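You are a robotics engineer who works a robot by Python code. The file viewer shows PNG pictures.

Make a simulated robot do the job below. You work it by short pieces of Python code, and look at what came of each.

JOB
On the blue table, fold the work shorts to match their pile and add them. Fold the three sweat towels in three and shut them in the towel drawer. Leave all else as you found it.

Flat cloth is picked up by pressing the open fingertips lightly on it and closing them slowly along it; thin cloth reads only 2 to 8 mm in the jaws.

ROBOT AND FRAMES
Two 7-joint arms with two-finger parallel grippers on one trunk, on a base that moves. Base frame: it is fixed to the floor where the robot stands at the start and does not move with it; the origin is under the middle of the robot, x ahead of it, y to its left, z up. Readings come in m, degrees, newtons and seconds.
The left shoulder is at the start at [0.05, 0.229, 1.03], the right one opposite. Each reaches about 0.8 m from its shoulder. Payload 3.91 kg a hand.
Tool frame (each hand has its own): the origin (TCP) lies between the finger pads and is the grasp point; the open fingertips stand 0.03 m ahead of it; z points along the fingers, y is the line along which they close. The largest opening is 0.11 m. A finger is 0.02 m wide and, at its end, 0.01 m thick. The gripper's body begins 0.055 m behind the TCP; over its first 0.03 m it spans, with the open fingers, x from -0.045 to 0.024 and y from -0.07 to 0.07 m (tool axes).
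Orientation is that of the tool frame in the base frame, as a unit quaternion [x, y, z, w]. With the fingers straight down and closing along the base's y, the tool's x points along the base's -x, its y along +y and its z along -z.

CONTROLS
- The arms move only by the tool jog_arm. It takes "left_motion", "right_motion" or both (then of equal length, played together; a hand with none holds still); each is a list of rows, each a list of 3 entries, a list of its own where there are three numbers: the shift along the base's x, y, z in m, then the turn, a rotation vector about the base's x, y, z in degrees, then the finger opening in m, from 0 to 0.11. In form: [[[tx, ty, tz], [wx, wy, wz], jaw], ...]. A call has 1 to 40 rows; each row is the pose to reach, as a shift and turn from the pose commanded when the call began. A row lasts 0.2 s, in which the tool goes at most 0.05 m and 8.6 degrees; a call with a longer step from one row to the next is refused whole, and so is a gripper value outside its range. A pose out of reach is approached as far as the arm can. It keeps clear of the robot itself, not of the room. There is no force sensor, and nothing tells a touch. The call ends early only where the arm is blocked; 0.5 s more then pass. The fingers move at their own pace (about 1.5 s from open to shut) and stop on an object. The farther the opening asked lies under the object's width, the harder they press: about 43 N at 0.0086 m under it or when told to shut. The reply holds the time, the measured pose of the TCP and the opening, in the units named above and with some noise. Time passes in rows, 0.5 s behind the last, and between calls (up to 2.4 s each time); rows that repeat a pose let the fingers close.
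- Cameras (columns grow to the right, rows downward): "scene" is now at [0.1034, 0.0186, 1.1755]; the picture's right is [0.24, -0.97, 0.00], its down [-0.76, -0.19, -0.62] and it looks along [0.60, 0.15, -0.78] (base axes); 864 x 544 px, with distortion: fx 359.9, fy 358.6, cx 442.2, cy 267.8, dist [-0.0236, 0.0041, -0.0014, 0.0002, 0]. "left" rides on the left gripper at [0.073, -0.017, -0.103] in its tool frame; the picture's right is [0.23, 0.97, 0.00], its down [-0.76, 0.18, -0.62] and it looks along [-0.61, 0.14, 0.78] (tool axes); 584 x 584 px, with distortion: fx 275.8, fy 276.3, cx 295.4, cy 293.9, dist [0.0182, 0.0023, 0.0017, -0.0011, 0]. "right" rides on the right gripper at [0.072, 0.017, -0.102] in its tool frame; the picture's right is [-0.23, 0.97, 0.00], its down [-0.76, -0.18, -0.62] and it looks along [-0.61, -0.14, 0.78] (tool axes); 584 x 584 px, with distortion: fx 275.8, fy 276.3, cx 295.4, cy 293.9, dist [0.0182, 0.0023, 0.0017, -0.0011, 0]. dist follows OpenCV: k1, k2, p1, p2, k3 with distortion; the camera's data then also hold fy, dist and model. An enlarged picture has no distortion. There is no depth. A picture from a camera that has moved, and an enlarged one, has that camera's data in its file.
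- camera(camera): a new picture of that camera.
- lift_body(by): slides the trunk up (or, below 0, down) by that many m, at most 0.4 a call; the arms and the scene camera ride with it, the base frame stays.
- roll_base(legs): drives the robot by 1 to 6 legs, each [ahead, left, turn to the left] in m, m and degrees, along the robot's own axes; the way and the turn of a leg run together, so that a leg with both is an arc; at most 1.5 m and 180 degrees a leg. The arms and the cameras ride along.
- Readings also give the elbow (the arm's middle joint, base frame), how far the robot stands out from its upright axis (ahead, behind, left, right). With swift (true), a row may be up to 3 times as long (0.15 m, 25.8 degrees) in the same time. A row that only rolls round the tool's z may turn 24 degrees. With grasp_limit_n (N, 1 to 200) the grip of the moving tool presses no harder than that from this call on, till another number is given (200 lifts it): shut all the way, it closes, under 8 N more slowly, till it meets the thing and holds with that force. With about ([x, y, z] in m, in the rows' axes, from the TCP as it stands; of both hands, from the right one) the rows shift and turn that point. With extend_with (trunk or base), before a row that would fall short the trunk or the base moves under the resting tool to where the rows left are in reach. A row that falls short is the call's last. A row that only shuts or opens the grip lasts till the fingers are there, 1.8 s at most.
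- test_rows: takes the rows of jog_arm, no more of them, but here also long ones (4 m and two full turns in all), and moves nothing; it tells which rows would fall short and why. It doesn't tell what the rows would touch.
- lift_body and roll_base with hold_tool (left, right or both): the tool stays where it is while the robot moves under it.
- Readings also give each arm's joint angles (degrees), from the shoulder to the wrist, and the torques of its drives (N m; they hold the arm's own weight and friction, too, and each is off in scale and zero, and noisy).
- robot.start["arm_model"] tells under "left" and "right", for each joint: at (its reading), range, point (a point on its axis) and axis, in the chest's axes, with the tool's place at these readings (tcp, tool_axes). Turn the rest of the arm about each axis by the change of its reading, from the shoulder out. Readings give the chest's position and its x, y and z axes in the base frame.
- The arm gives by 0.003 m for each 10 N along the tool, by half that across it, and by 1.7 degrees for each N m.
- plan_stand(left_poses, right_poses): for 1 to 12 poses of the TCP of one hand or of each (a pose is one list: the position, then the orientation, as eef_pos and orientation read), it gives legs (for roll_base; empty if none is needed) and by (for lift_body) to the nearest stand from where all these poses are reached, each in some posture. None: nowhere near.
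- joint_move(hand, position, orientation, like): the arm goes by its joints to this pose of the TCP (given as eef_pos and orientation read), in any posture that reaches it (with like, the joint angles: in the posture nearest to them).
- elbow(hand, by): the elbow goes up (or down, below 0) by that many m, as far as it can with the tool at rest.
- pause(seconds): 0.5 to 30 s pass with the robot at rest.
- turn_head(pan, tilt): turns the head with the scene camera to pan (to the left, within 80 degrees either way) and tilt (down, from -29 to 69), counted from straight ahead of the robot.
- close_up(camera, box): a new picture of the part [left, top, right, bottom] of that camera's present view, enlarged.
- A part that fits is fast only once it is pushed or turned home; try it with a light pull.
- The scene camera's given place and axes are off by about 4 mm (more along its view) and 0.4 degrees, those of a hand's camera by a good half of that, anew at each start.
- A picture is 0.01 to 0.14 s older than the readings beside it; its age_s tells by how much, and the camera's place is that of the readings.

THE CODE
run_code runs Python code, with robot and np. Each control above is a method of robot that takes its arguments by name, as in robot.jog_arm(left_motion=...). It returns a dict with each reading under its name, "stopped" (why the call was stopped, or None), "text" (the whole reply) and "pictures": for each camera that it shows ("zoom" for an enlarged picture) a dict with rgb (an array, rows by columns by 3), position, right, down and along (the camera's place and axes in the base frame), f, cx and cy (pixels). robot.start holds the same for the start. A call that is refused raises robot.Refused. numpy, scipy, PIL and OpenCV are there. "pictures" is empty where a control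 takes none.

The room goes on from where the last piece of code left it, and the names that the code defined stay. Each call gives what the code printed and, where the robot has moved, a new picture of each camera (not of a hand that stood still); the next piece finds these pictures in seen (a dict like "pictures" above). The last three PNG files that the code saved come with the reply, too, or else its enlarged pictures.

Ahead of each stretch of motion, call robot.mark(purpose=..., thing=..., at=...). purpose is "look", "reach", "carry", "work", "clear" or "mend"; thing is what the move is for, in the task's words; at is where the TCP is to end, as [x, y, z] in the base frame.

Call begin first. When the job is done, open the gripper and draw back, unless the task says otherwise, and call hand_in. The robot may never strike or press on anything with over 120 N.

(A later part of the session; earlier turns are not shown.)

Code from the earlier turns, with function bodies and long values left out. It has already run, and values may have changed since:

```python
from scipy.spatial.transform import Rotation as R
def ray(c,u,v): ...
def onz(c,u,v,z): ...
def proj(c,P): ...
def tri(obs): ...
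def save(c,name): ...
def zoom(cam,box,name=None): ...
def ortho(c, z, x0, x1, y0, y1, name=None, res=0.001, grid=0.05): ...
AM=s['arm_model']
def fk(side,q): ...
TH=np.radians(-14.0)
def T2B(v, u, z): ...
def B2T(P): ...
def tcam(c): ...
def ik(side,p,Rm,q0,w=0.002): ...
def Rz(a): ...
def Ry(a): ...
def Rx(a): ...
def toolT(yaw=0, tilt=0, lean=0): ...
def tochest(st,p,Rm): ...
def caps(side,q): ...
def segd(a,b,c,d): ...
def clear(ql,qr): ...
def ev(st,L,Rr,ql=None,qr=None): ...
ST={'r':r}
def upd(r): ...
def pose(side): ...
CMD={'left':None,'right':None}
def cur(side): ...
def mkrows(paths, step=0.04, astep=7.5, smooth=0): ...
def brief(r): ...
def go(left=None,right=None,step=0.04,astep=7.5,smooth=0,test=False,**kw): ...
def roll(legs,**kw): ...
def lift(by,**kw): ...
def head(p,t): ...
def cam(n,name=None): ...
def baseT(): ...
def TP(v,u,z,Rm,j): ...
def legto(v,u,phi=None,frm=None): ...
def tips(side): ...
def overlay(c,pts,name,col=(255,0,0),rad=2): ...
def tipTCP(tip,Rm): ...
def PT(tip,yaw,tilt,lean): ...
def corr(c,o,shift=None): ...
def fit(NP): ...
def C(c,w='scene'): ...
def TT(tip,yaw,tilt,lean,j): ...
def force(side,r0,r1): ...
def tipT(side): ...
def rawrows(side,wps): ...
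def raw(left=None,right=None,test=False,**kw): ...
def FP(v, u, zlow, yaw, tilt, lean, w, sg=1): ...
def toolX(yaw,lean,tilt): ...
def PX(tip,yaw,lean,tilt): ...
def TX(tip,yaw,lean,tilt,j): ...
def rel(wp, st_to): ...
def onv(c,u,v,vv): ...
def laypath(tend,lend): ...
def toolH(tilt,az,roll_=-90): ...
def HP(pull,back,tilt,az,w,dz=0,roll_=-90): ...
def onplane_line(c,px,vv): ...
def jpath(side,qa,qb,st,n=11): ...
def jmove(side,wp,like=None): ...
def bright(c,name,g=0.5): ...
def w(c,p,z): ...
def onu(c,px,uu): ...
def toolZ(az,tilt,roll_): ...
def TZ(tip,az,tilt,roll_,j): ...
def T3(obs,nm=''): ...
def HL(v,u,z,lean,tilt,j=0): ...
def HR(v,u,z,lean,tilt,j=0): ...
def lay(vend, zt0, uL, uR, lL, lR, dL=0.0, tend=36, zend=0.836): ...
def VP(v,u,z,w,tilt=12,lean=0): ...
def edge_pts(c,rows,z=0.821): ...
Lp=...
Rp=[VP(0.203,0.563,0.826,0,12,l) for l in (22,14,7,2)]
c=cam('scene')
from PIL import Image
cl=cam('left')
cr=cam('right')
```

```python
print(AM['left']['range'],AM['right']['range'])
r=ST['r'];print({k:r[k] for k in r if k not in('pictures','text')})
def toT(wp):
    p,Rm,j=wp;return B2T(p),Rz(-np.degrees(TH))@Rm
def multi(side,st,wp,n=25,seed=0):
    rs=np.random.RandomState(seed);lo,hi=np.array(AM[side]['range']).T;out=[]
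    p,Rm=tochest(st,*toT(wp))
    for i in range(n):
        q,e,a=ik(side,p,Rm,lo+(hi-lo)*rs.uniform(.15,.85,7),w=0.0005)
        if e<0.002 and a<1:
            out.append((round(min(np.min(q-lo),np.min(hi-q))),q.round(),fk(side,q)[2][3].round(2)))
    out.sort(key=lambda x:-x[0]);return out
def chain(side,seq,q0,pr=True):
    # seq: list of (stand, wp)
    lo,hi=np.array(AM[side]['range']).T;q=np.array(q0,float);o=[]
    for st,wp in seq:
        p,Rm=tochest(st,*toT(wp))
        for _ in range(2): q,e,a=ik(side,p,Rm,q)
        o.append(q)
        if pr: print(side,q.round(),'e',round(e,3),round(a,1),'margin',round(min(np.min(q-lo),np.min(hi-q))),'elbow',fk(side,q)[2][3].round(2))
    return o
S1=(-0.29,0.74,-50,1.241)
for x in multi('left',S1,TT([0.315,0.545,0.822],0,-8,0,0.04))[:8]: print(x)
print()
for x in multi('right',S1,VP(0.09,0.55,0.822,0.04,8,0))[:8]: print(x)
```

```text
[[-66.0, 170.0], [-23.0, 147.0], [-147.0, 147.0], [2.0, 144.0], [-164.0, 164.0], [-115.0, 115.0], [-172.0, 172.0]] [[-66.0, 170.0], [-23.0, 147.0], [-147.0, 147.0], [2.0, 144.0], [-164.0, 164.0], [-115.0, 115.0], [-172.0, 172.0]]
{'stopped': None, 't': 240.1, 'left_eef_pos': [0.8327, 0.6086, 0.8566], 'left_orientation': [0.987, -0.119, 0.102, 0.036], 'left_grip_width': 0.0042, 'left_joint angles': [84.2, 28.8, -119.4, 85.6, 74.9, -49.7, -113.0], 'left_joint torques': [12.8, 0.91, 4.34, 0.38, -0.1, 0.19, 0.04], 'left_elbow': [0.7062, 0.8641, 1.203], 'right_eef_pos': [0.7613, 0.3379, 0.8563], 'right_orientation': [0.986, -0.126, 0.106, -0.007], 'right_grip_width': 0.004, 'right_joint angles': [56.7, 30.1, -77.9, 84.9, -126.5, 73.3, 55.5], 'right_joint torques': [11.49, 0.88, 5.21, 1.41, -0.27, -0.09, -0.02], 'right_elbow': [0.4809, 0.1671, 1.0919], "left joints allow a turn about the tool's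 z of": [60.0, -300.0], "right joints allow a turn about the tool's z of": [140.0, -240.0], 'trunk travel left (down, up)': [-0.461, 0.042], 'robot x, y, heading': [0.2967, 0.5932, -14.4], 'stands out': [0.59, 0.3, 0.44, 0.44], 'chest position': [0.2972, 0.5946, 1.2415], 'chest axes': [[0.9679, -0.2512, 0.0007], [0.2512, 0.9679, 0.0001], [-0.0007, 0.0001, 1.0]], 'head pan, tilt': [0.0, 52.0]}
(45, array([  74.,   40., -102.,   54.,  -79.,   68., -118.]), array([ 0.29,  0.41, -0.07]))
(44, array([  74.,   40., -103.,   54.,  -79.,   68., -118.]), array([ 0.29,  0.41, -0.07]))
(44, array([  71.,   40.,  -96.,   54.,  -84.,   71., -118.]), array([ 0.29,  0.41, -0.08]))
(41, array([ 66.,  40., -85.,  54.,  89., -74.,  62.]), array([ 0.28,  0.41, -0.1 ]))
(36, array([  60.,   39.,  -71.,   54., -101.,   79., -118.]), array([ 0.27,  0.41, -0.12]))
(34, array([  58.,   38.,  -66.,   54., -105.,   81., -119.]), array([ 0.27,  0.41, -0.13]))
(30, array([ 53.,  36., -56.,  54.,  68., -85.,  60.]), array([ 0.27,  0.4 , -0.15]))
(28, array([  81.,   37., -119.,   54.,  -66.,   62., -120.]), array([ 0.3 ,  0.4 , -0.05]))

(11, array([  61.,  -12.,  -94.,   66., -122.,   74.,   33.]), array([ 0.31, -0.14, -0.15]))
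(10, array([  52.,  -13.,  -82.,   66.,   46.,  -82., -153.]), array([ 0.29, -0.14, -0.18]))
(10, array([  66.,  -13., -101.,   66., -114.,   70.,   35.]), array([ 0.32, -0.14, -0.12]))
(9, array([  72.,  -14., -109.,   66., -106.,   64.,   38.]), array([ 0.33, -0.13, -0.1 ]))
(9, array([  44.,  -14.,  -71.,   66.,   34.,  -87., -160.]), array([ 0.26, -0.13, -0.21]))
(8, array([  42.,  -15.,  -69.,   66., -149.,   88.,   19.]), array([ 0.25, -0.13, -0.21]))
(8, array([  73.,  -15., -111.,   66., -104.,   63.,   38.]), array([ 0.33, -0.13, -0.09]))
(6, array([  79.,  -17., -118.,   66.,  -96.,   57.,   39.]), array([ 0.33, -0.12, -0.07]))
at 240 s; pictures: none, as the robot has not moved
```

```python
S1=(-0.29,0.80,-55,1.241)
SW=(-0.28,0.72,0,1.241)
U0=0.72
def HL2(v,u,z,lean,tilt,j=0): return HL(v,u,z,lean,tilt,j)
seqL=[(S1,TT([0.315,0.545,0.822],0,-8,0,0.04)),(S1,TT([0.315,0.62,1.0],0,-8,0,0)),
      (SW,HL(0.25,U0+0.115,1.19,15,25)),(SW,HL(0.28,U0+0.115,1.15,15,25)),(SW,HL(0.15,U0+0.115,1.03,15,25)),(SW,HL(0.03,U0+0.115,0.92,15,15)),(SW,HL(0.16,U0+0.115,0.83,15,5)),
      (SW,HL(0.285,U0+0.115,0.82,10,0)),(SW,HL(0.18,U0+0.115,0.92,10,15)),(SW,HL(0.07,U0+0.115,0.83,10,30))]
seqR=[(S1,VP(0.09,0.55,0.822,0.04,8,0)),(S1,VP(0.09,0.62,1.0,0.04,8,0)),
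      (SW,HR(0.25,U0-0.115,1.19,15,25)),(SW,HR(0.28,U0-0.115,1.15,15,25)),(SW,HR(0.15,U0-0.115,1.03,15,25)),(SW,HR(0.03,U0-0.115,0.92,15,15)),(SW,HR(0.16,U0-0.115,0.83,15,5)),
      (SW,HR(0.285,U0-0.115,0.82,10,0)),(SW,HR(0.18,U0-0.115,0.92,10,15)),(SW,HR(0.07,U0-0.115,0.83,10,30))]
a=chain('left',seqL,[66,40,-85,54,89,-74,62]);print()
b=chain('right',seqR,[57,30,-78,85,-126,73,55])
print([round(clear(x,y),3) for x,y in zip(a,b)])
print(fk('left',a[0])[2][:2])
```

```text
left [ 67.  36. -84.  45.  90. -75.  61.] e 0.0 0.0 margin 40 elbow [ 0.29  0.4  -0.1 ]
left [ 80.  60. -80.  78.  92. -93.  73.] e 0.0 0.0 margin 22 elbow [ 0.22  0.49 -0.03]
left [ 94.  39. -69. 101.  83. -87. 148.] e 0.0 0.0 margin 24 elbow [0.3  0.41 0.02]
left [ 90.  38. -72.  96.  80. -82. 144.] e 0.0 0.0 margin 28 elbow [0.31 0.4  0.01]
left [ 75.  51. -77. 130.  63. -76. 165.] e 0.0 0.0 margin 7 elbow [ 0.25  0.46 -0.05]
left [ 46.  53. -75. 141.  45. -79. 171.] e 0.0 0.0 margin 1 elbow [ 0.2   0.47 -0.13]
left [ 49.  39. -73.  99.  62. -70. 145.] e 0.0 0.0 margin 27 elbow [ 0.24  0.41 -0.16]
left [ 60.  18. -71.  55.  70. -75. 123.] e 0.0 0.0 margin 40 elbow [ 0.31  0.31 -0.15]
left [ 54.  40. -67. 111.  55. -82. 153.] e 0.0 0.0 margin 19 elbow [ 0.26  0.41 -0.14]
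left [ 30.  47. -78. 128.  10. -72. 170.] e 0.0 0.0 margin 2 elbow [ 0.17  0.44 -0.19]

right [  59.  -14.  -88.   58. -123.   75.   19.] e 0.0 0.0 margin 9 elbow [ 0.31 -0.14 -0.15]
right [  73.  -19.  -78.   75. -115.   96.   34.] e 0.0 0.0 margin 4 elbow [ 0.33 -0.11 -0.08]
right [  84.   35.  -55.  101. -104.   97.  -34.] e 0.0 0.0 margin 18 elbow [ 0.31 -0.39 -0.02]
right [  80.   34.  -57.   96. -108.   91.  -38.] e 0.0 0.0 margin 24 elbow [ 0.31 -0.39 -0.04]
right [  62.   48.  -62.  130. -121.   84.  -20.] e 0.0 0.0 margin 14 elbow [ 0.25 -0.45 -0.1 ]
right [  44.   53.  -73.  141. -135.   80.  -10.] e 0.0 0.0 margin 3 elbow [ 0.19 -0.47 -0.14]
right [  47.   39.  -71.   99. -119.   71.  -36.] e 0.0 0.0 margin 44 elbow [ 0.24 -0.41 -0.17]
right [  59.   18.  -69.   55. -112.   76.  -57.] e 0.0 0.0 margin 39 elbow [ 0.31 -0.31 -0.15]
right [  52.   39.  -66.  111. -126.   83.  -28.] e 0.0 0.0 margin 32 elbow [ 0.25 -0.41 -0.15]
right [  75.   39. -126.  127. -163.   64.   24.] e 0.003 2.2 margin 1 elbow [ 0.29 -0.41 -0.08]
[np.float64(0.063), np.float64(0.063), np.float64(0.102), np.float64(0.102), np.float64(0.102), np.float64(0.102), np.float64(0.102), np.float64(0.077), np.float64(0.077), np.float64(0.075)]
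[[0.05  0.165 0.   ]
 [0.05  0.229 0.   ]]
at 240 s; pictures: none, as the robot has not moved
```

```python
robot.mark(purpose='clear',thing='white sweat towel',at=[float(x) for x in T2B(0.21,0.87,0.98)])
Lw=[VP(0.207,0.840+w/2-0.002,0.826,w,12,-3) for w in(0.012,0.022,0.032,0.04)]
Rw=[VP(0.203,0.563-w/2+0.002,0.826,w,12,2) for w in(0.012,0.022,0.032,0.04)]
Lw+=[VP(0.207,0.859,0.832,0.04,12,-3),VP(0.207,0.86,0.86,0.04,12,-3),VP(0.207,0.86,0.90,0.04,12,-3),VP(0.207,0.86,0.935,0.04,12,-3),VP(0.207,0.86,0.95,0.04,12,-3)]
Rw+=[VP(0.203,0.544,0.832,0.04,12,2),VP(0.198,0.543,0.86,0.04,12,2),VP(0.17,0.542,0.885,0.04,12,1),VP(0.13,0.54,0.895,0.04,12,0),VP(0.10,0.54,0.895,0.04,12,0)]
r=raw(Lw,Rw)
c=cam('scene');ortho(tcam(C(c)),0.82,-0.02,0.45,0.42,1.0,'c.png',res=0.0007)
```

```text
t 242.4 stopped None base [0.2967, 0.5931, -14.4] chest z 1.2423 out [0.59, 0.3, 0.47, 0.5]
  left T [0.2   0.862 0.979] w 0.0401 q [98.8, 37.2, -116.1, 97.2, 84.5, -60.2, -117.2] tq [13.4, -0.13, 5.65, -1.07, -0.08, 0.11, 0.05]
  right T [0.093 0.54  0.924] w 0.0405 q [57.2, 44.3, -77.9, 116.9, -127.2, 85.9, 70.3] tq [10.48, 1.14, 5.69, 1.38, -0.14, 0.0, -0.03]
at 242 s; pictures: scene, right, left, c.png
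```

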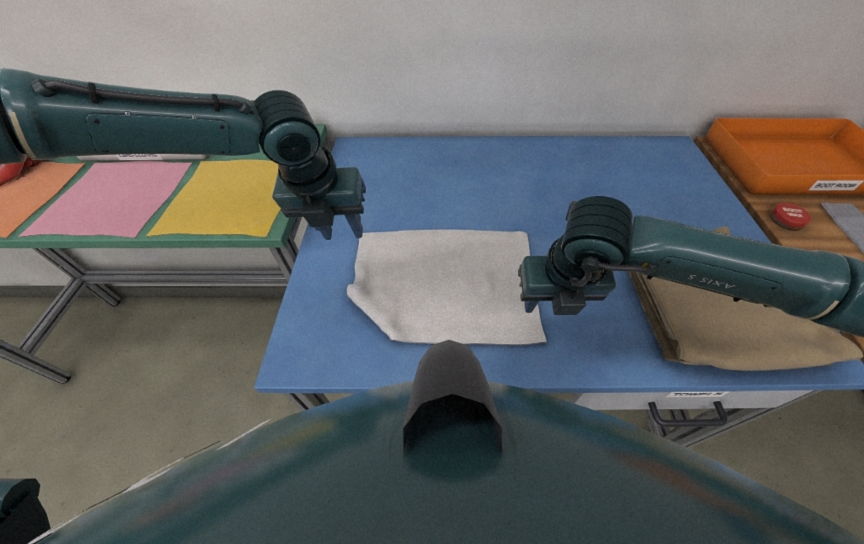

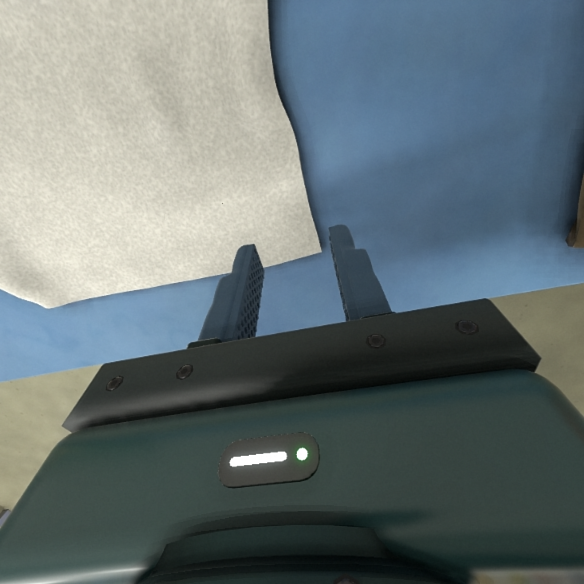

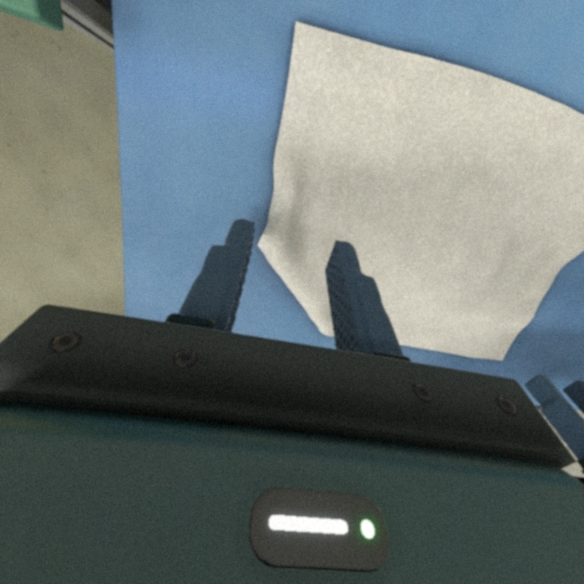

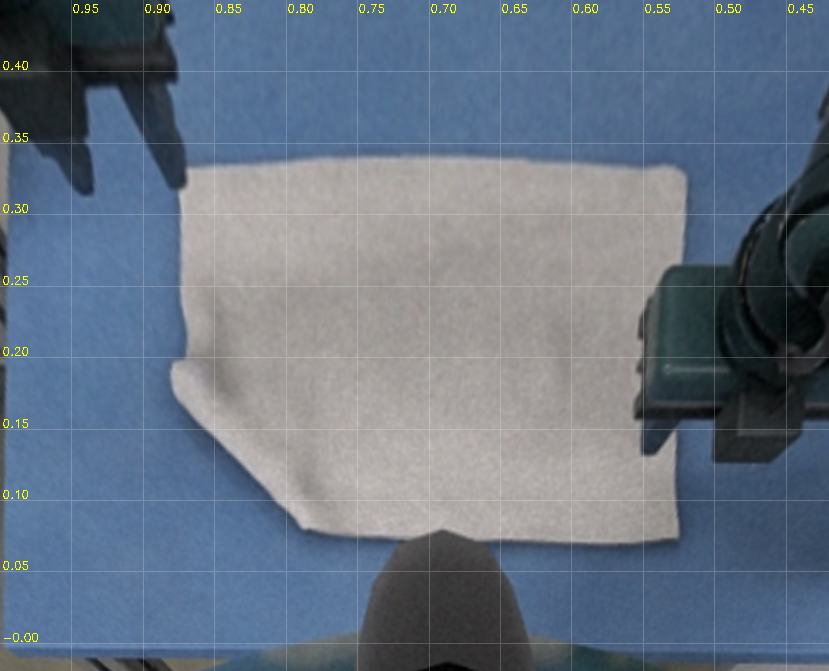

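```python
S1=(-0.29,0.68,-35,1.242)
r=ST['r']
ql=chain('left',[(S1,VP(0.207,0.86,0.95,0.04,12,-3))],r['left_joint angles'])[0]
qr=chain('right',[(S1,VP(0.10,0.54,0.895,0.04,12,0)),(S1,VP(0.09,0.535,0.822,0.04,8,0)),(S1,VP(0.09,0.535,1.18,0.04,-8,0))],r['right_joint angles'])
qt=chain('left',[(S1,TT([0.312,0.535,0.90],0,0,0,0.04)),(S1,TT([0.315,0.53,0.822],0,-5,0,0.04)),(S1,TT([0.315,0.53,1.18],0,-5,0,0.04))],[74,40,-102,54,-79,68,-118])
jpath('left',ql,qt[0],S1)
print([round(clear(np.array(ql)*(1-t)+qt[0]*t,qr[0]),3) for t in np.linspace(0,1,11)])
print(clear(qt[1],qr[1]),clear(qt[2],qr[2]))
```

```text
left [  94.  104. -110.  131.   68.  -70. -114.] e 0.0 0.0 margin 13 elbow [-0.01  0.53 -0.01]
right [  63.    1.  -86.   90. -126.   86.   52.] e 0.0 0.0 margin 24 elbow [ 0.33 -0.22 -0.14]
right [  57.    0.  -90.   81. -128.   80.   48.] e 0.0 0.0 margin 23 elbow [ 0.31 -0.21 -0.17]
right [100. -10. -72.  67. -80. 114.  46.] e 0.0 0.0 margin 1 elbow [ 0.35 -0.16  0.06]
left [  84.   30. -104.   63.  -87.   73. -112.] e 0.0 0.0 margin 42 elbow [ 0.33  0.37 -0.03]
left [  74.   21. -102.   42.  -83.   70. -124.] e 0.0 0.0 margin 40 elbow [ 0.33  0.32 -0.09]
left [ 108.   25.  -95.   50.  -75.  105. -118.] e 0.0 0.0 margin 10 elbow [0.33 0.34 0.09]
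0.0 tip [0.207 0.86  0.95 ] wrist [0.161 0.871 1.165] elbow [0.009 1.122 1.231]
0.1 tip [0.305 0.818 0.973] wrist [0.193 0.853 1.159] elbow [0.045 1.103 1.234]
0.2 tip [0.373 0.758 1.011] wrist [0.223 0.83  1.154] elbow [0.078 1.08  1.236]
0.3 tip [0.406 0.685 1.049] wrist [0.25  0.803 1.149] elbow [0.107 1.053 1.237]
0.4 tip [0.404 0.611 1.072] wrist [0.273 0.772 1.145] elbow [0.133 1.022 1.236]
0.5 tip [0.376 0.546 1.072] wrist [0.292 0.738 1.14 ] elbow [0.155 0.988 1.234]
0.6 tip [0.337 0.501 1.047] wrist [0.307 0.7   1.136] elbow [0.171 0.952 1.23 ]
0.7 tip [0.304 0.482 1.004] wrist [0.316 0.661 1.132] elbow [0.183 0.913 1.226]
0.8 tip [0.287 0.486 0.956] wrist [0.32  0.619 1.127] elbow [0.19  0.874 1.221]
0.9 tip [0.291 0.507 0.917] wrist [0.319 0.577 1.124] elbow [0.192 0.834 1.215]
1.0 tip [0.312 0.535 0.9  ] wrist [0.312 0.535 1.12 ] elbow [0.188 0.794 1.209]
[np.float64(0.195), np.float64(0.202), np.float64(0.196), np.float64(0.176), np.float64(0.15), np.float64(0.122), np.float64(0.098), np.float64(0.085), np.float64(0.052), np.float64(0.039), np.float64(0.041)]
0.055602343869291186 0.021664904301527843
at 242 s; pictures: none, as the robot has not moved
```

```python
robot.mark(purpose='reach',thing='white sweat towel, right corners',at=[float(x) for x in T2B(0.315,0.53,0.85)])
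r=roll([legto(-0.29,0.68,-35)],hold_tool='both')
print(baseT())
r=jmove('left',TT([0.313,0.532,0.885],0,-5,0,0.04),like=[80,28,-103,58,-86,72,-116])
cl=cam('left');cr=cam('right')
a=ortho(tcam(C(cl,'left')),0.821,0.22,0.40,0.44,0.62,res=0.0003,grid=0.02)
b=ortho(tcam(C(cr,'right')),0.821,0.0,0.18,0.44,0.62,res=0.0003,grid=0.02)
Image.fromarray(np.hstack([a,b])).save('a.png')
```

```text
t 247.7 stopped None base [0.3173, 0.5739, -49.2] chest z 1.2409 out [0.47, 0.3, 0.6, 0.3]
  left T [0.201 0.862 0.979] w 0.0401 q [107.3, 106.4, -121.2, 131.0, 67.2, -74.2, -116.0] tq [2.71, -2.5, 5.13, 0.96, -0.18, 0.2, -0.01]
  right T [0.094 0.54  0.925] w 0.0405 q [63.0, 1.2, -85.3, 89.7, -126.3, 86.3, 51.6] tq [12.13, -2.86, 5.91, 1.93, -0.21, -0.19, 0.0]
[ -0.291   0.684 -35.2  ]
t 251.8 stopped None base [0.3174, 0.5739, -49.2] chest z 1.2409 out [0.64, 0.3, 0.42, 0.3]
  left T [0.316 0.532 0.914] w 0.0401 q [80.4, 27.0, -100.2, 54.0, -83.5, 75.6, -118.5] tq [16.07, 0.91, 4.48, -0.07, 0.19, 0.02, 0.03]
  right T [0.094 0.54  0.925] w 0.0405 q [62.8, 1.2, -85.1, 89.8, -126.5, 86.4, 51.5] tq [11.64, -2.76, 5.87, 2.16, -0.17, -0.27, -0.02]
at 252 s; pictures: scene, left, a.png
```

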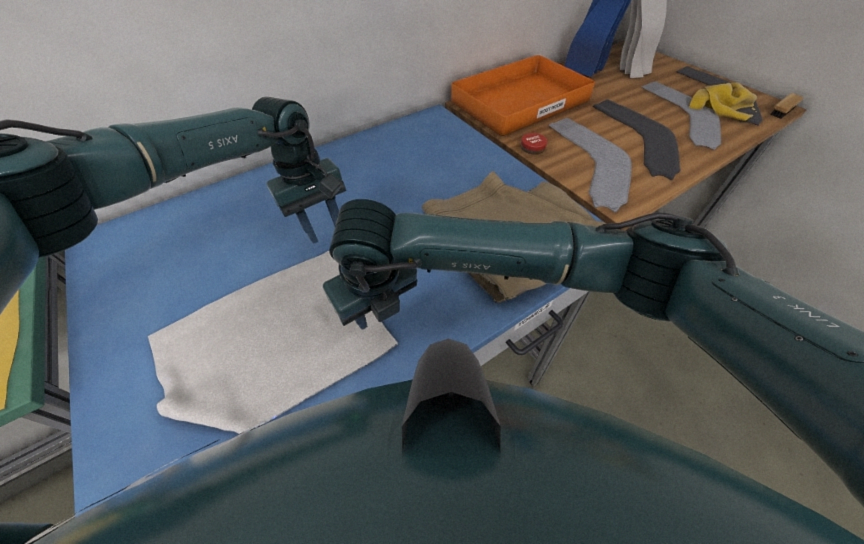

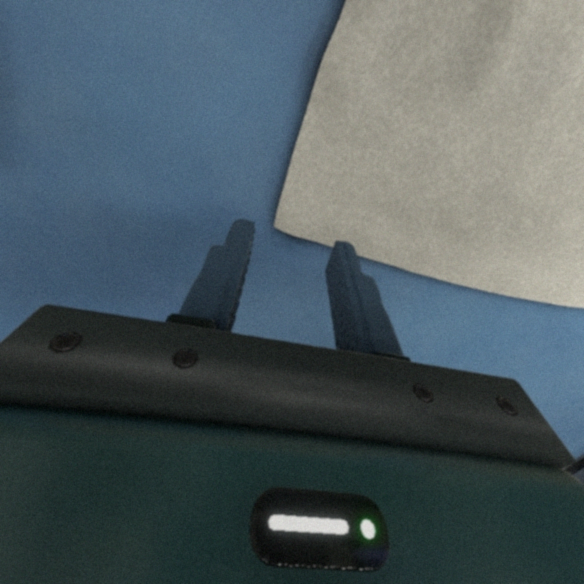

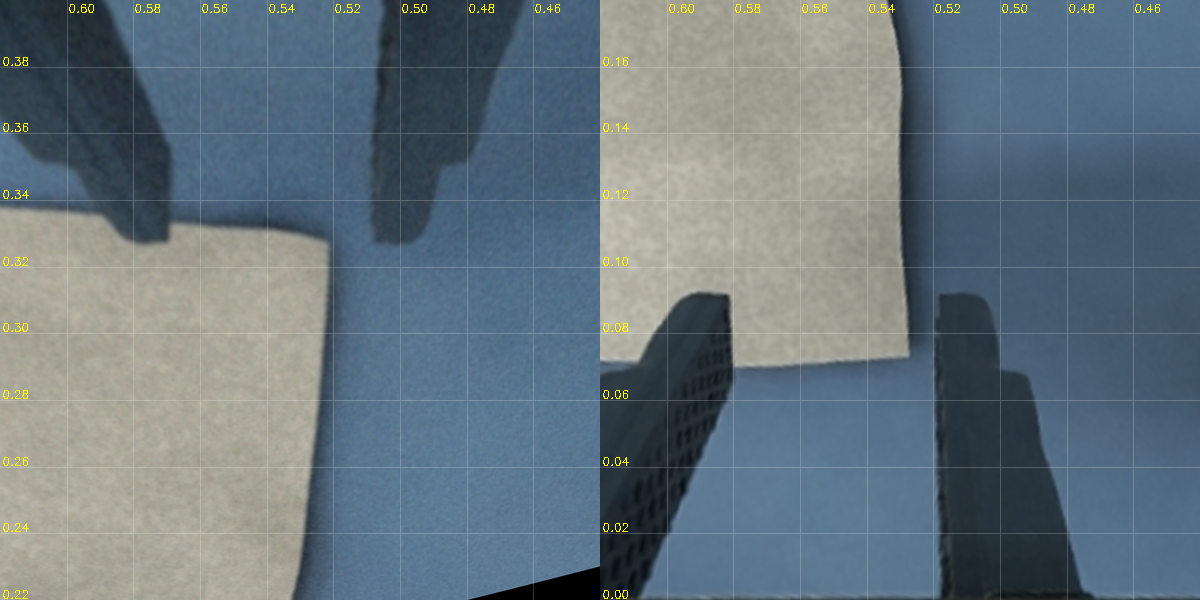

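```python
r0=ST['r']
WL=lambda u,z,w:TT([0.315,u,z],0,-5,0,w)
WR=lambda u,z,w:VP(0.087,u,z,w,8,0)
r1=go(left=[WL(0.543,0.835,0.036),WL(0.543,0.817,0.036)],right=[WR(0.549,0.838,0.036),WR(0.549,0.8205,0.036)],step=[0.03,0.008])
print(force('left',r0,r1),force('right',r0,r1),tipT('left'),tipT('right'))
```

```text
t 253.4 stopped None base [0.3174, 0.5739, -49.2] chest z 1.2411 out [0.64, 0.3, 0.4, 0.3]
  left T [0.317 0.543 0.851] w 0.0361 q [73.8, 24.2, -100.9, 47.0, -85.1, 69.7, -122.1] tq [12.74, 0.49, 2.86, -0.17, 0.09, -0.29, 0.04]
  right T [0.083 0.551 0.855] w 0.0357 q [57.2, -1.0, -89.9, 81.8, -128.7, 80.8, 49.1] tq [7.93, -1.77, 2.68, 0.59, 0.09, 0.01, -0.06]
[-0.6  0.8  7.6] [ 0.4 -0.2 10.3] [0.315 0.543 0.822] [0.087 0.551 0.826]
at 253 s; pictures: scene, right, left
```

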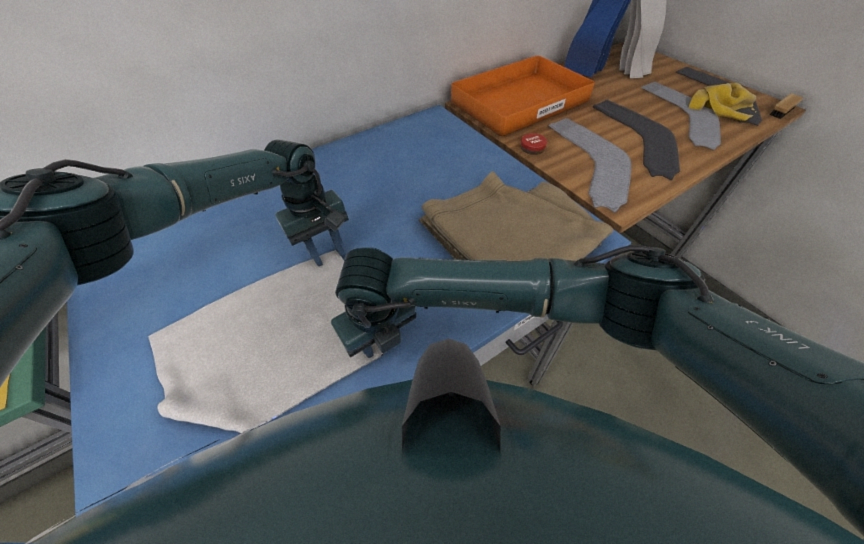

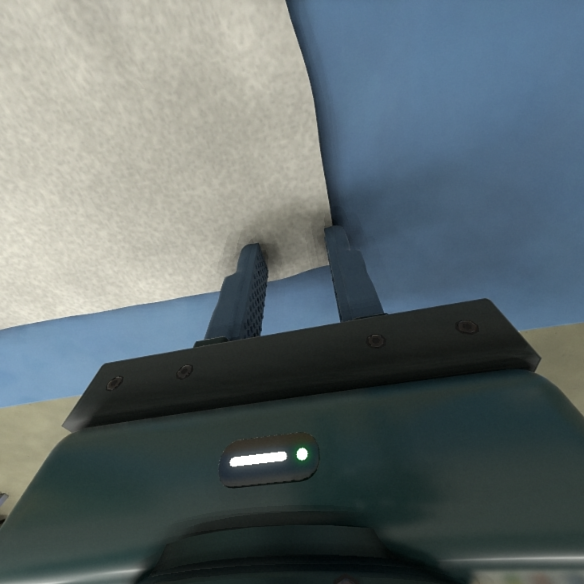

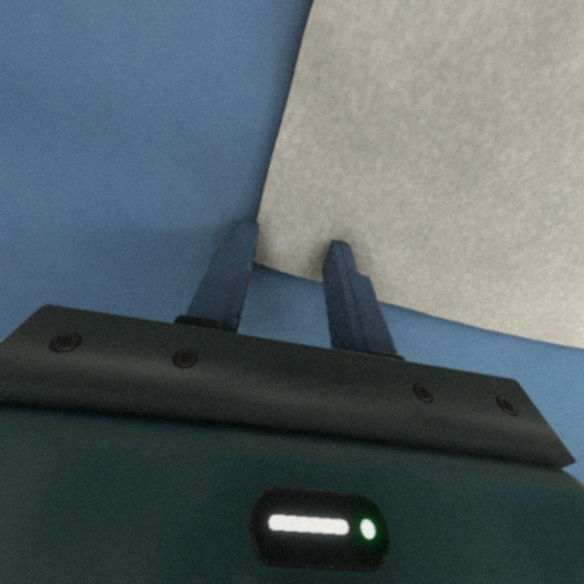

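```python
ws=[0.031,0.026,0.021,0.016,0.011,0.006,0.0,0.0]
r=raw([WL(0.561-max(w,0.004)/2,0.817,w) for w in ws],[WR(0.567-max(w,0.004)/2,0.821,w) for w in ws])
```

```text
t 260.3 stopped None base [0.3174, 0.5739, -49.2] chest z 1.241 out [0.63, 0.3, 0.42, 0.3]
  left T [0.317 0.557 0.852] w 0.004 q [73.9, 27.9, -100.9, 51.6, -85.5, 68.7, -121.4] tq [12.17, 2.12, 2.54, -0.44, -0.14, 0.06, -0.01]
  right T [0.083 0.564 0.856] w 0.0069 q [56.8, -2.9, -90.2, 81.2, -129.5, 81.1, 50.6] tq [6.74, -3.38, 2.49, 1.15, 0.45, -0.39, -0.02]
at 260 s; pictures: scene, right, left
```

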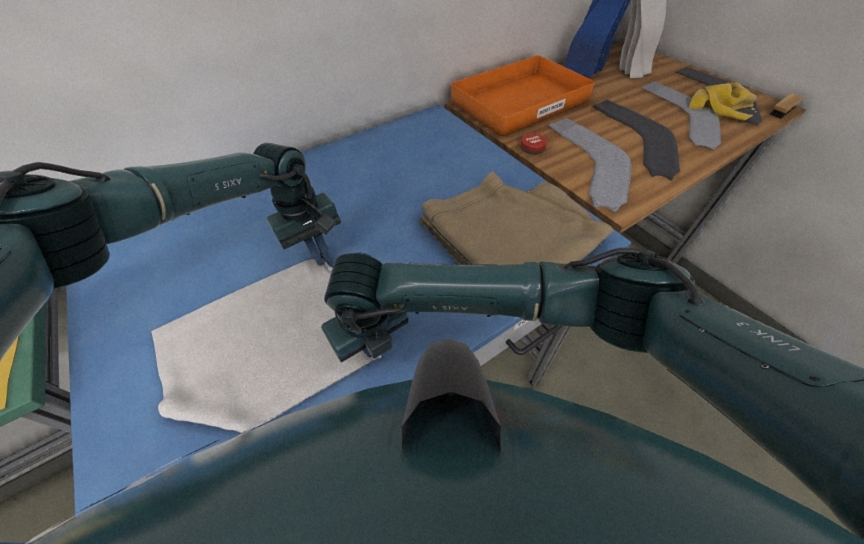

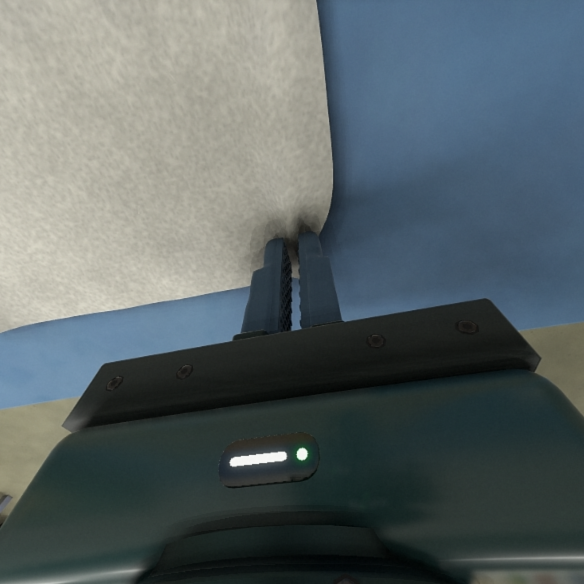

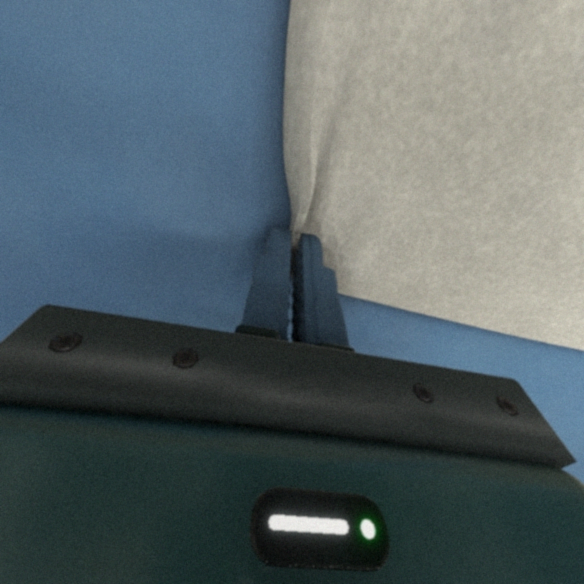

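```python
def pair(vc,uc,z,ang,half,lL,lR,tilt,dzR=0.003,j=0):
    # ang: turn of the pair from the plain lay pose (0: left hand at +u)
    out=[]
    for sg,Rm in((1,toolX(90,-lL,tilt)),(-1,toolX(-90,lR,tilt))):
        Rm=Rz(ang)@Rm;tip=np.array([vc,uc,z+(dzR if sg<0 else 0)])+Rz(ang)@np.array([0,sg*half,0])
        out.append(TP(*tipTCP(tip,Rm),Rm,j))
    return out
U0=0.68
pp=[pair(0.201,0.562,0.84,-90,0.114,5,8,0),pair(0.201,0.565,0.92,-85,0.114,5,8,3),pair(0.205,0.58,1.02,-65,0.114,7,9,10),pair(0.22,0.61,1.12,-35,0.114,10,10,18),pair(0.24,0.64,1.20,-10,0.114,10,10,25)]
print(B2T(pp[0][0][0]),B2T(CMD['left'][0]),np.degrees(R.from_matrix(pp[0][0][1]@CMD['left'][1].T).magnitude()),np.degrees(R.from_matrix(pp[0][1][1]@CMD['right'][1].T).magnitude()))
S1=(-0.291,0.684,-35.2,1.241);SW=(-0.31,U0,0,1.241)
a=chain('left',[(S1,p[0]) for p in pp]+[(SW,pp[-1][0])],ST['r']['left_joint angles']);b=chain('right',[(S1,p[1]) for p in pp]+[(SW,pp[-1][1])],ST['r']['right_joint angles'])
print([round(clear(x,y),3) for x,y in zip(a,b)])
go([p[0] for p in pp],[p[1] for p in pp],step=0.035,test=True);
```

```text
[0.318 0.562 0.87 ] [0.318 0.559 0.847] 9.929220551710243e-16 3.0724487420637877e-14
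left [  76.   29. -101.   54.  -85.   71. -121.] e 0.0 0.0 margin 44 elbow [ 0.32  0.36 -0.07]
left [  84.   39.  -99.   68.  -84.   75. -112.] e 0.0 0.0 margin 40 elbow [ 0.3   0.41 -0.03]
left [ 92.  57. -94.  88. -82.  78. -90.] e 0.0 0.0 margin 37 elbow [0.23 0.48 0.01]
left [102.  77. -88. 109. -84.  82. -59.] e 0.0 0.0 margin 33 elbow [0.14 0.53 0.02]
left [111.  84. -80. 121. -89.  95. -30.] e 0.0 0.0 margin 20 elbow [0.1  0.53 0.02]
left [104.  29. -82.  86. -90.  81. -44.] e 0.0 0.0 margin 34 elbow [0.32 0.36 0.07]
right [  58.   -2.  -89.   83. -128.   83.   51.] e 0.0 0.0 margin 21 elbow [ 0.31 -0.2  -0.16]
right [  66.   -2.  -84.   90. -122.   93.   49.] e 0.0 0.0 margin 21 elbow [ 0.33 -0.2  -0.12]
right [  78.   -1.  -79.   94. -115.   99.   29.] e 0.0 0.0 margin 16 elbow [ 0.35 -0.2  -0.06]
right [  89.   -1.  -73.   86. -109.   95.   -8.] e 0.0 0.0 margin 20 elbow [ 0.36 -0.2   0.  ]
right [  97.   -8.  -67.   67. -105.   89.  -44.] e 0.0 0.0 margin 15 elbow [ 0.35 -0.17  0.04]
right [  91.   38.  -61.  101. -105.  101.  -24.] e 0.0 0.0 margin 14 elbow [ 0.31 -0.4   0.01]
[np.float64(0.059), np.float64(0.059), np.float64(0.066), np.float64(0.075), np.float64(0.075), np.float64(0.075)]
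every row is in reach
at 260 s; pictures: scene
```

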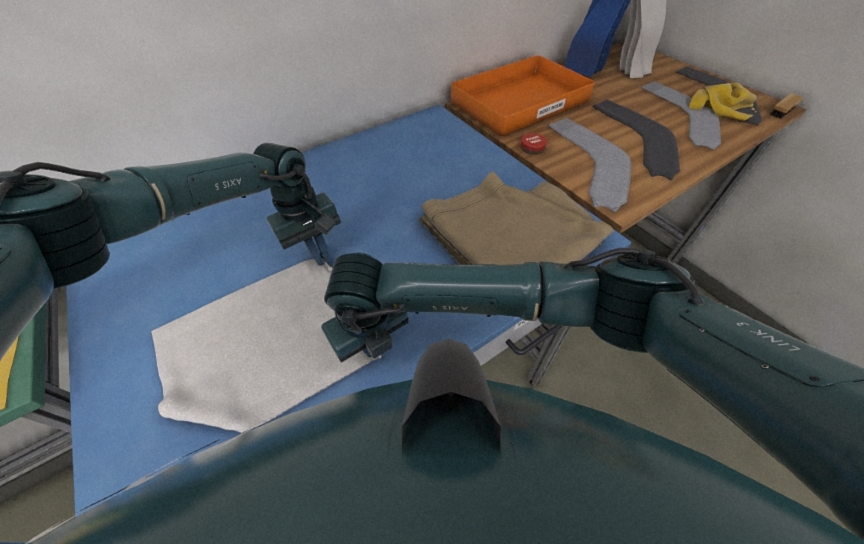

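```python
robot.mark(purpose='work',thing='white sweat towel: lift by two corners to lay it flat',at=[float(x) for x in T2B(0.24,0.755,1.23)])
r=go([p[0] for p in pp],[p[1] for p in pp],step=[0.02,0.03,0.035,0.035,0.035],smooth=1)
if not r['stopped'] and r['left_grip_width']>0.002 and r['right_grip_width']>0.002:
    r=roll([legto(-0.31,U0,0)],hold_tool='both')
print(baseT(),tipT('left'),tipT('right'))
```

```text
t 263.8 stopped None base [0.3174, 0.5739, -49.2] chest z 1.2404 out [0.54, 0.3, 0.6, 0.3]
  left T [0.248 0.759 1.227] w 0.0038 q [112.3, 84.0, -80.6, 121.6, -89.0, 95.4, -29.7] tq [6.49, -3.34, 5.43, -1.62, -0.39, -0.3, 0.16]
  right T [0.207 0.525 1.23 ] w 0.0027 q [97.5, -7.4, -68.3, 67.5, -103.4, 87.8, -43.6] tq [14.1, 1.07, 5.91, -0.15, -0.33, -0.59, -0.06]
t 269.6 stopped None base [0.2976, 0.5722, -13.9] chest z 1.24 out [0.59, 0.3, 0.43, 0.48]
  left T [0.247 0.763 1.227] w 0.0038 q [106.0, 29.7, -84.4, 86.3, -88.6, 80.2, -43.7] tq [13.9, 0.05, 6.13, -1.57, -0.24, -0.52, 0.15]
  right T [0.207 0.528 1.23 ] w 0.0027 q [92.5, 38.0, -63.4, 101.2, -103.1, 99.4, -23.8] tq [12.43, 0.0, 6.14, -1.05, -0.33, -0.4, -0.08]
[-0.309  0.677  0.1  ] [0.259 0.755 1.201] [0.221 0.531 1.203]
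at 270 s; pictures: scene, right, left
```

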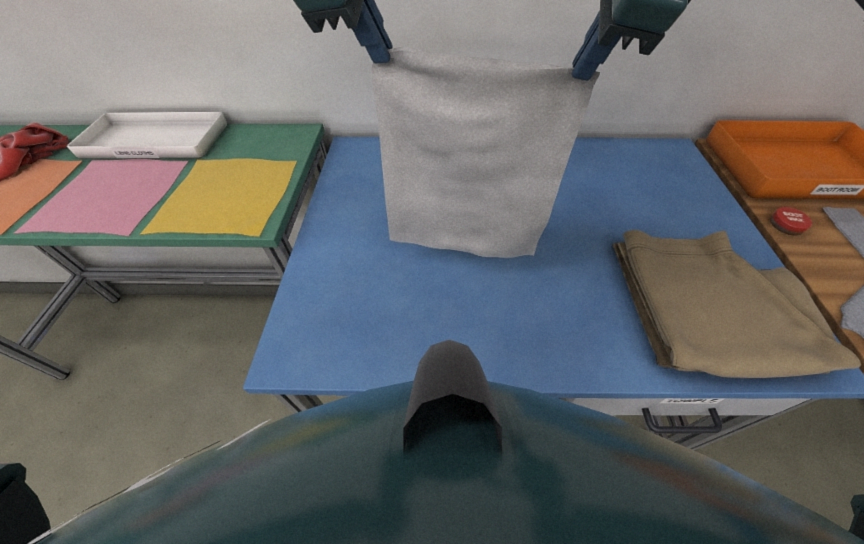

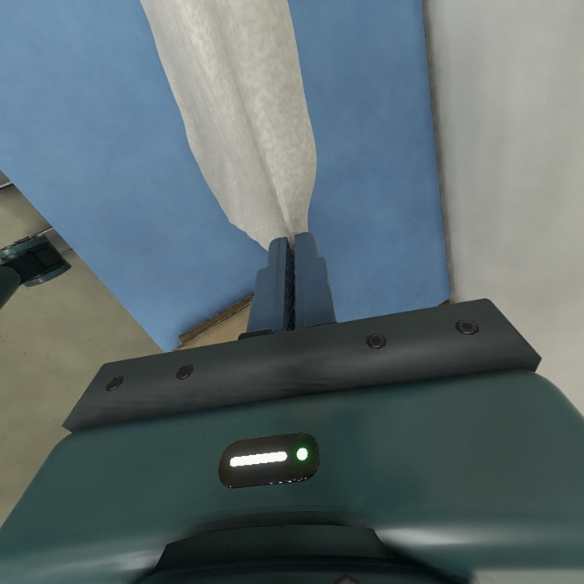

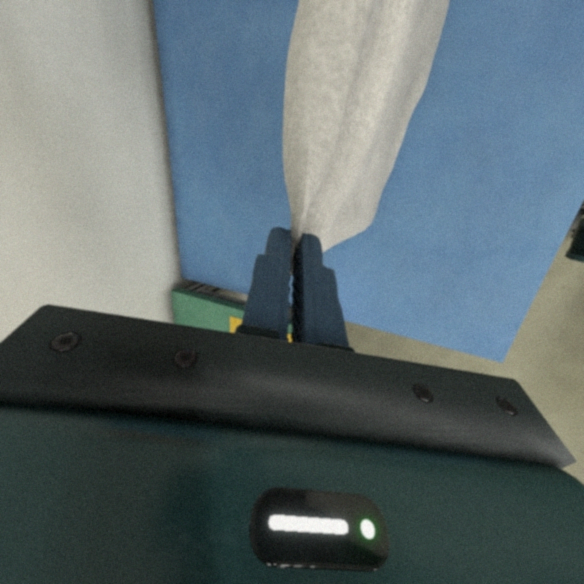

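```python
c=seen['scene'];
z1=zoom('scene',[340,10,460,110]);z2=zoom('scene',[520,20,640,120])
Image.fromarray(np.hstack([z1['rgb'],z2['rgb']])).save('a.png')
z3=zoom('scene',[360,190,570,290],'b.png')
for px,v in(((391,240),0.262),((535,256),0.218),((465,254),0.24),((373,65),0.26),((600,72),0.22),((480,58),0.25)): print(px,onv(c,*px,v))
T3([(c,'scene',(391,240)),(seen['left'],'left',(374,226))],'bl')
T3([(c,'scene',(535,256)),(seen['right'],'right',(231,222))],'br')
```

```text
(391, 240) [0.262 0.779 0.875]
(535, 256) [0.218 0.511 0.881]
(465, 254) [0.24  0.637 0.86 ]
(373, 65) [0.26  0.765 1.194]
(600, 72) [0.22  0.502 1.204]
(480, 58) [0.25  0.636 1.206]
bl [0.253 0.786 0.885] [0.005 0.005]
br [0.228 0.506 0.869] [0.01 0.01]
at 270 s; pictures: a.png, b.png
```

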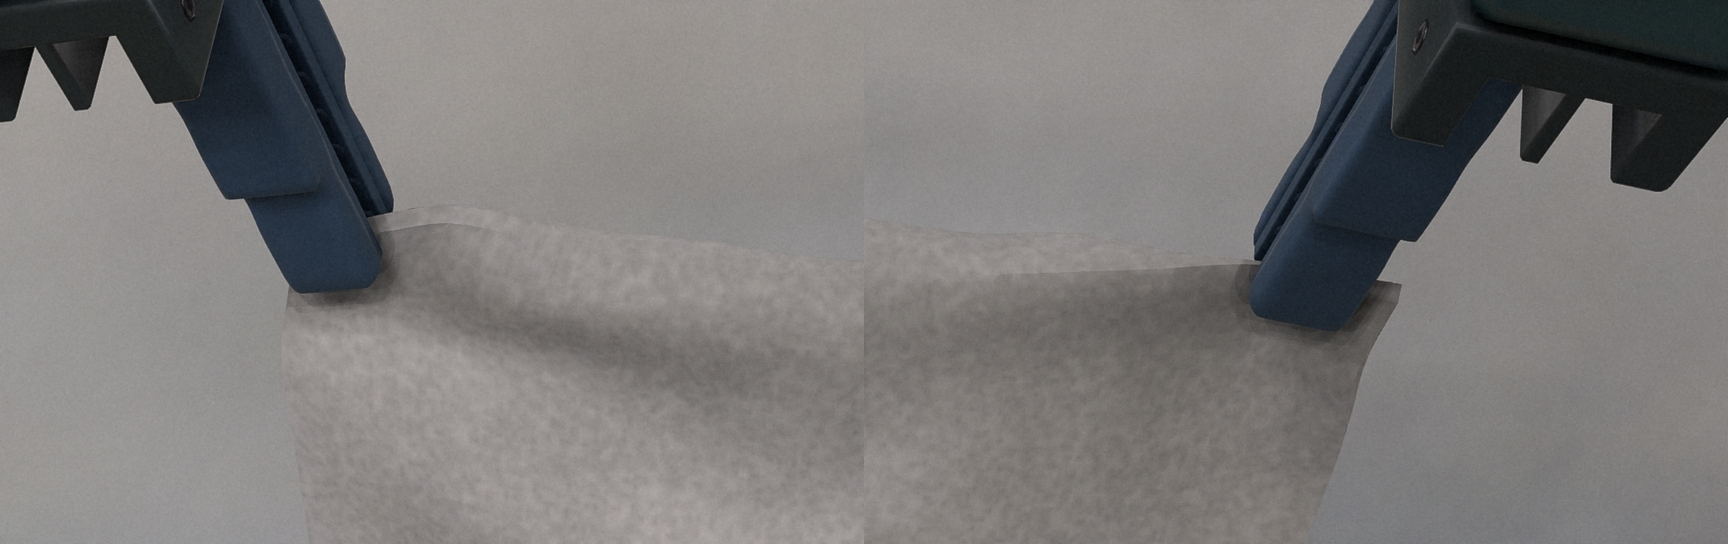

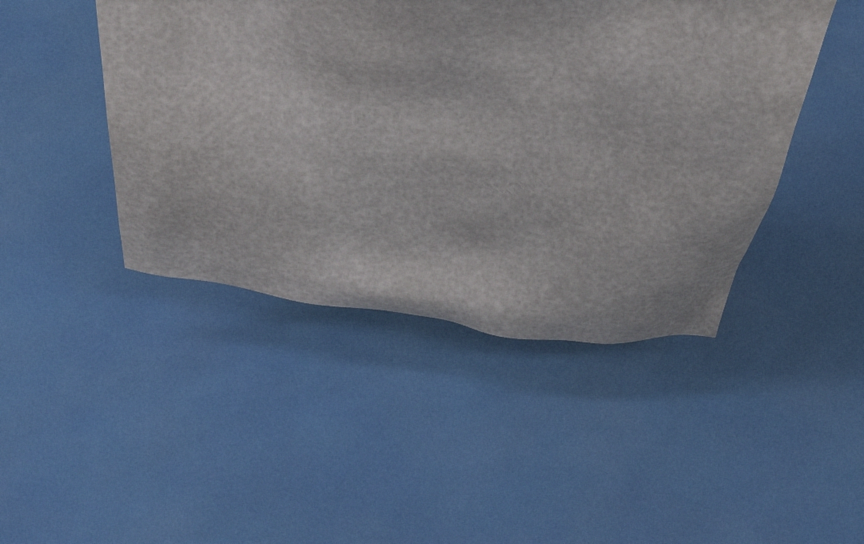

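```python
U0=0.68;HF=0.114
def PP(v,z,tilt,lean=10,j=0,half=None,uc=None,ang=0): return pair(v,U0 if uc is None else uc,z,ang,HF if half is None else half,lean,lean,tilt,j=j)
pts=[(0.30,1.188,25),(0.328,1.160,25),(0.288,1.139,25),(0.246,1.106,25),(0.068,0.935,20),(0.02,0.893,15)]
pp=[PP(*p) for p in pts]
t=go([p[0] for p in pp],[p[1] for p in pp],step=[0.025,0.02,0.02,0.025,0.03,0.025],smooth=1,test=True)
if 'every row' in t['text']:
    robot.mark(purpose='work',thing='white sweat towel: lay flat on the blue table',at=[float(x) for x in pp[-1][0][0]])
    r=go([p[0] for p in pp],[p[1] for p in pp],step=[0.025,0.02,0.02,0.025,0.03,0.025],smooth=1)
    c=cam('scene');ortho(tcam(C(c)),0.821,-0.05,0.40,0.42,0.95,'c.png',res=0.0006)
```

```text
every row is in reach
t 274.8 stopped None base [0.2976, 0.5722, -13.9] chest z 1.2399 out [0.36, 0.3, 0.51, 0.51]
  left T [0.012 0.799 0.922] w 0.0038 q [75.4, 47.4, -108.0, 134.6, -134.1, 68.1, 5.1] tq [9.6, 1.8, 4.73, 2.02, -0.01, -0.12, 0.04]
  right T [0.012 0.561 0.925] w 0.0027 q [53.8, 48.6, -84.7, 135.0, -136.8, 80.1, -4.8] tq [7.56, 1.98, 4.55, 2.24, -0.27, -0.23, -0.01]
at 275 s; pictures: scene, right, left, c.png
```

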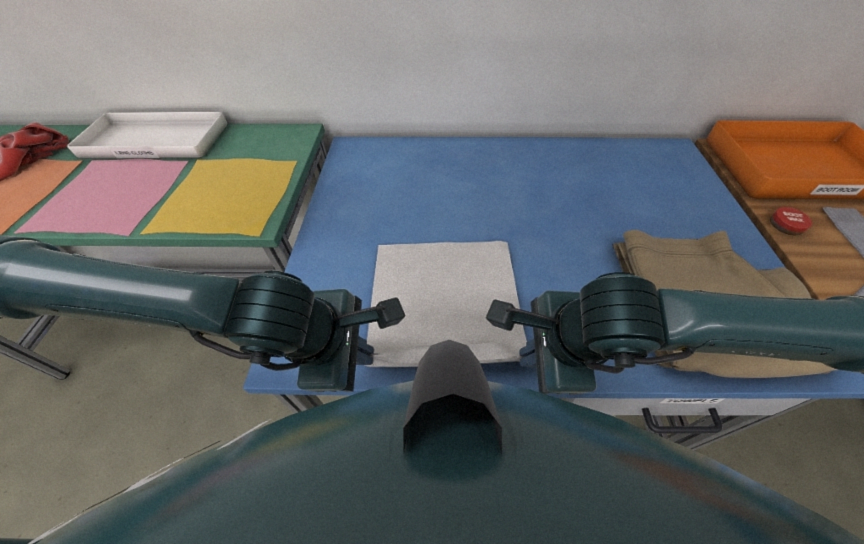

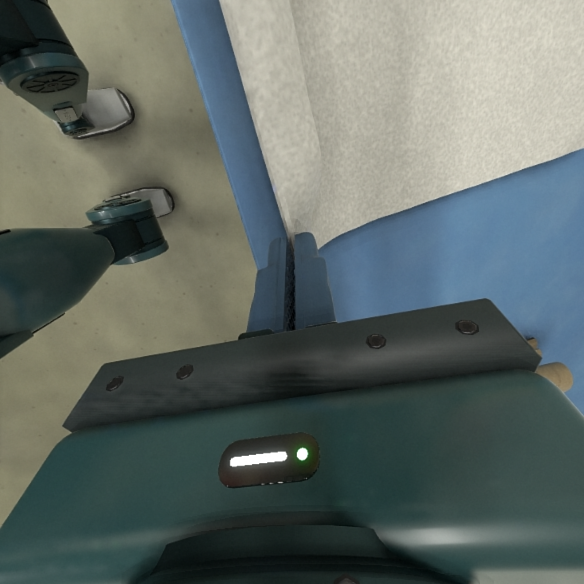

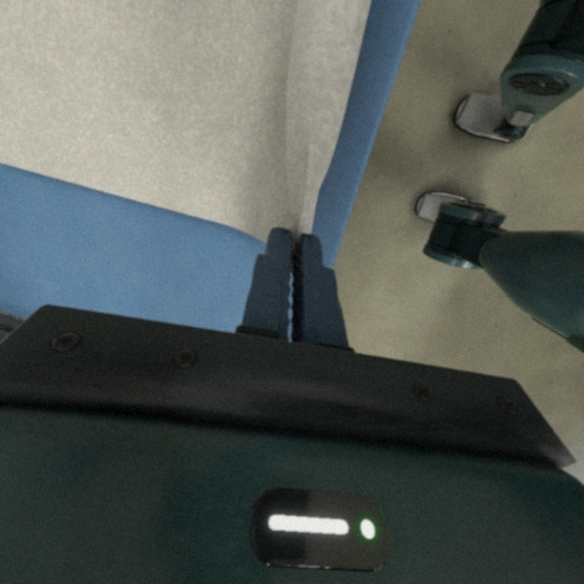

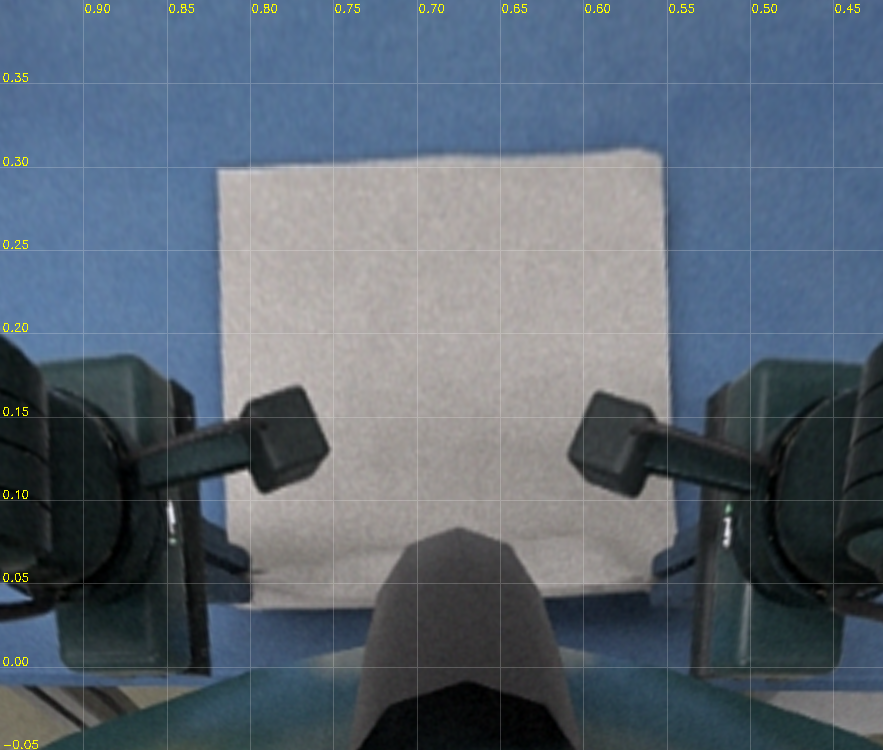

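```python
pts=[(0.058,0.066,0.905,10),(0.103,0.115,0.893,4),(0.134,0.150,0.862,-4),(0.144,0.161,0.834,-8)]
Lw=[HL(a,0.794+0.007*(i+1)/4,z,10,t) for i,(a,b,z,t) in enumerate(pts)]
Rw=[HR(b,0.566+0.005*(i+1)/4,z+0.003,10,t) for i,(a,b,z,t) in enumerate(pts)]
robot.mark(purpose='work',thing='white sweat towel: fold the near third over',at=[float(x) for x in Lw[-1][0]])
r=go(Lw,Rw,step=0.018,smooth=1)
c=cam('scene');ortho(tcam(C(c)),0.825,-0.05,0.40,0.42,0.95,'c.png',res=0.0006)
```

```text
t 277.6 stopped None base [0.2976, 0.5722, -13.9] chest z 1.24 out [0.55, 0.3, 0.44, 0.43]
  left T [0.147 0.805 0.864] w 0.0038 q [73.2, 32.3, -100.5, 84.2, -89.2, 66.3, -39.2] tq [12.97, 1.86, 4.57, 1.1, 0.14, 0.02, 0.08]
  right T [0.164 0.566 0.867] w 0.0027 q [60.1, 29.3, -78.7, 80.2, -102.2, 79.0, -41.3] tq [12.11, 1.44, 5.35, 1.47, 0.05, -0.08, 0.03]
at 278 s; pictures: scene, right, left, c.png
```

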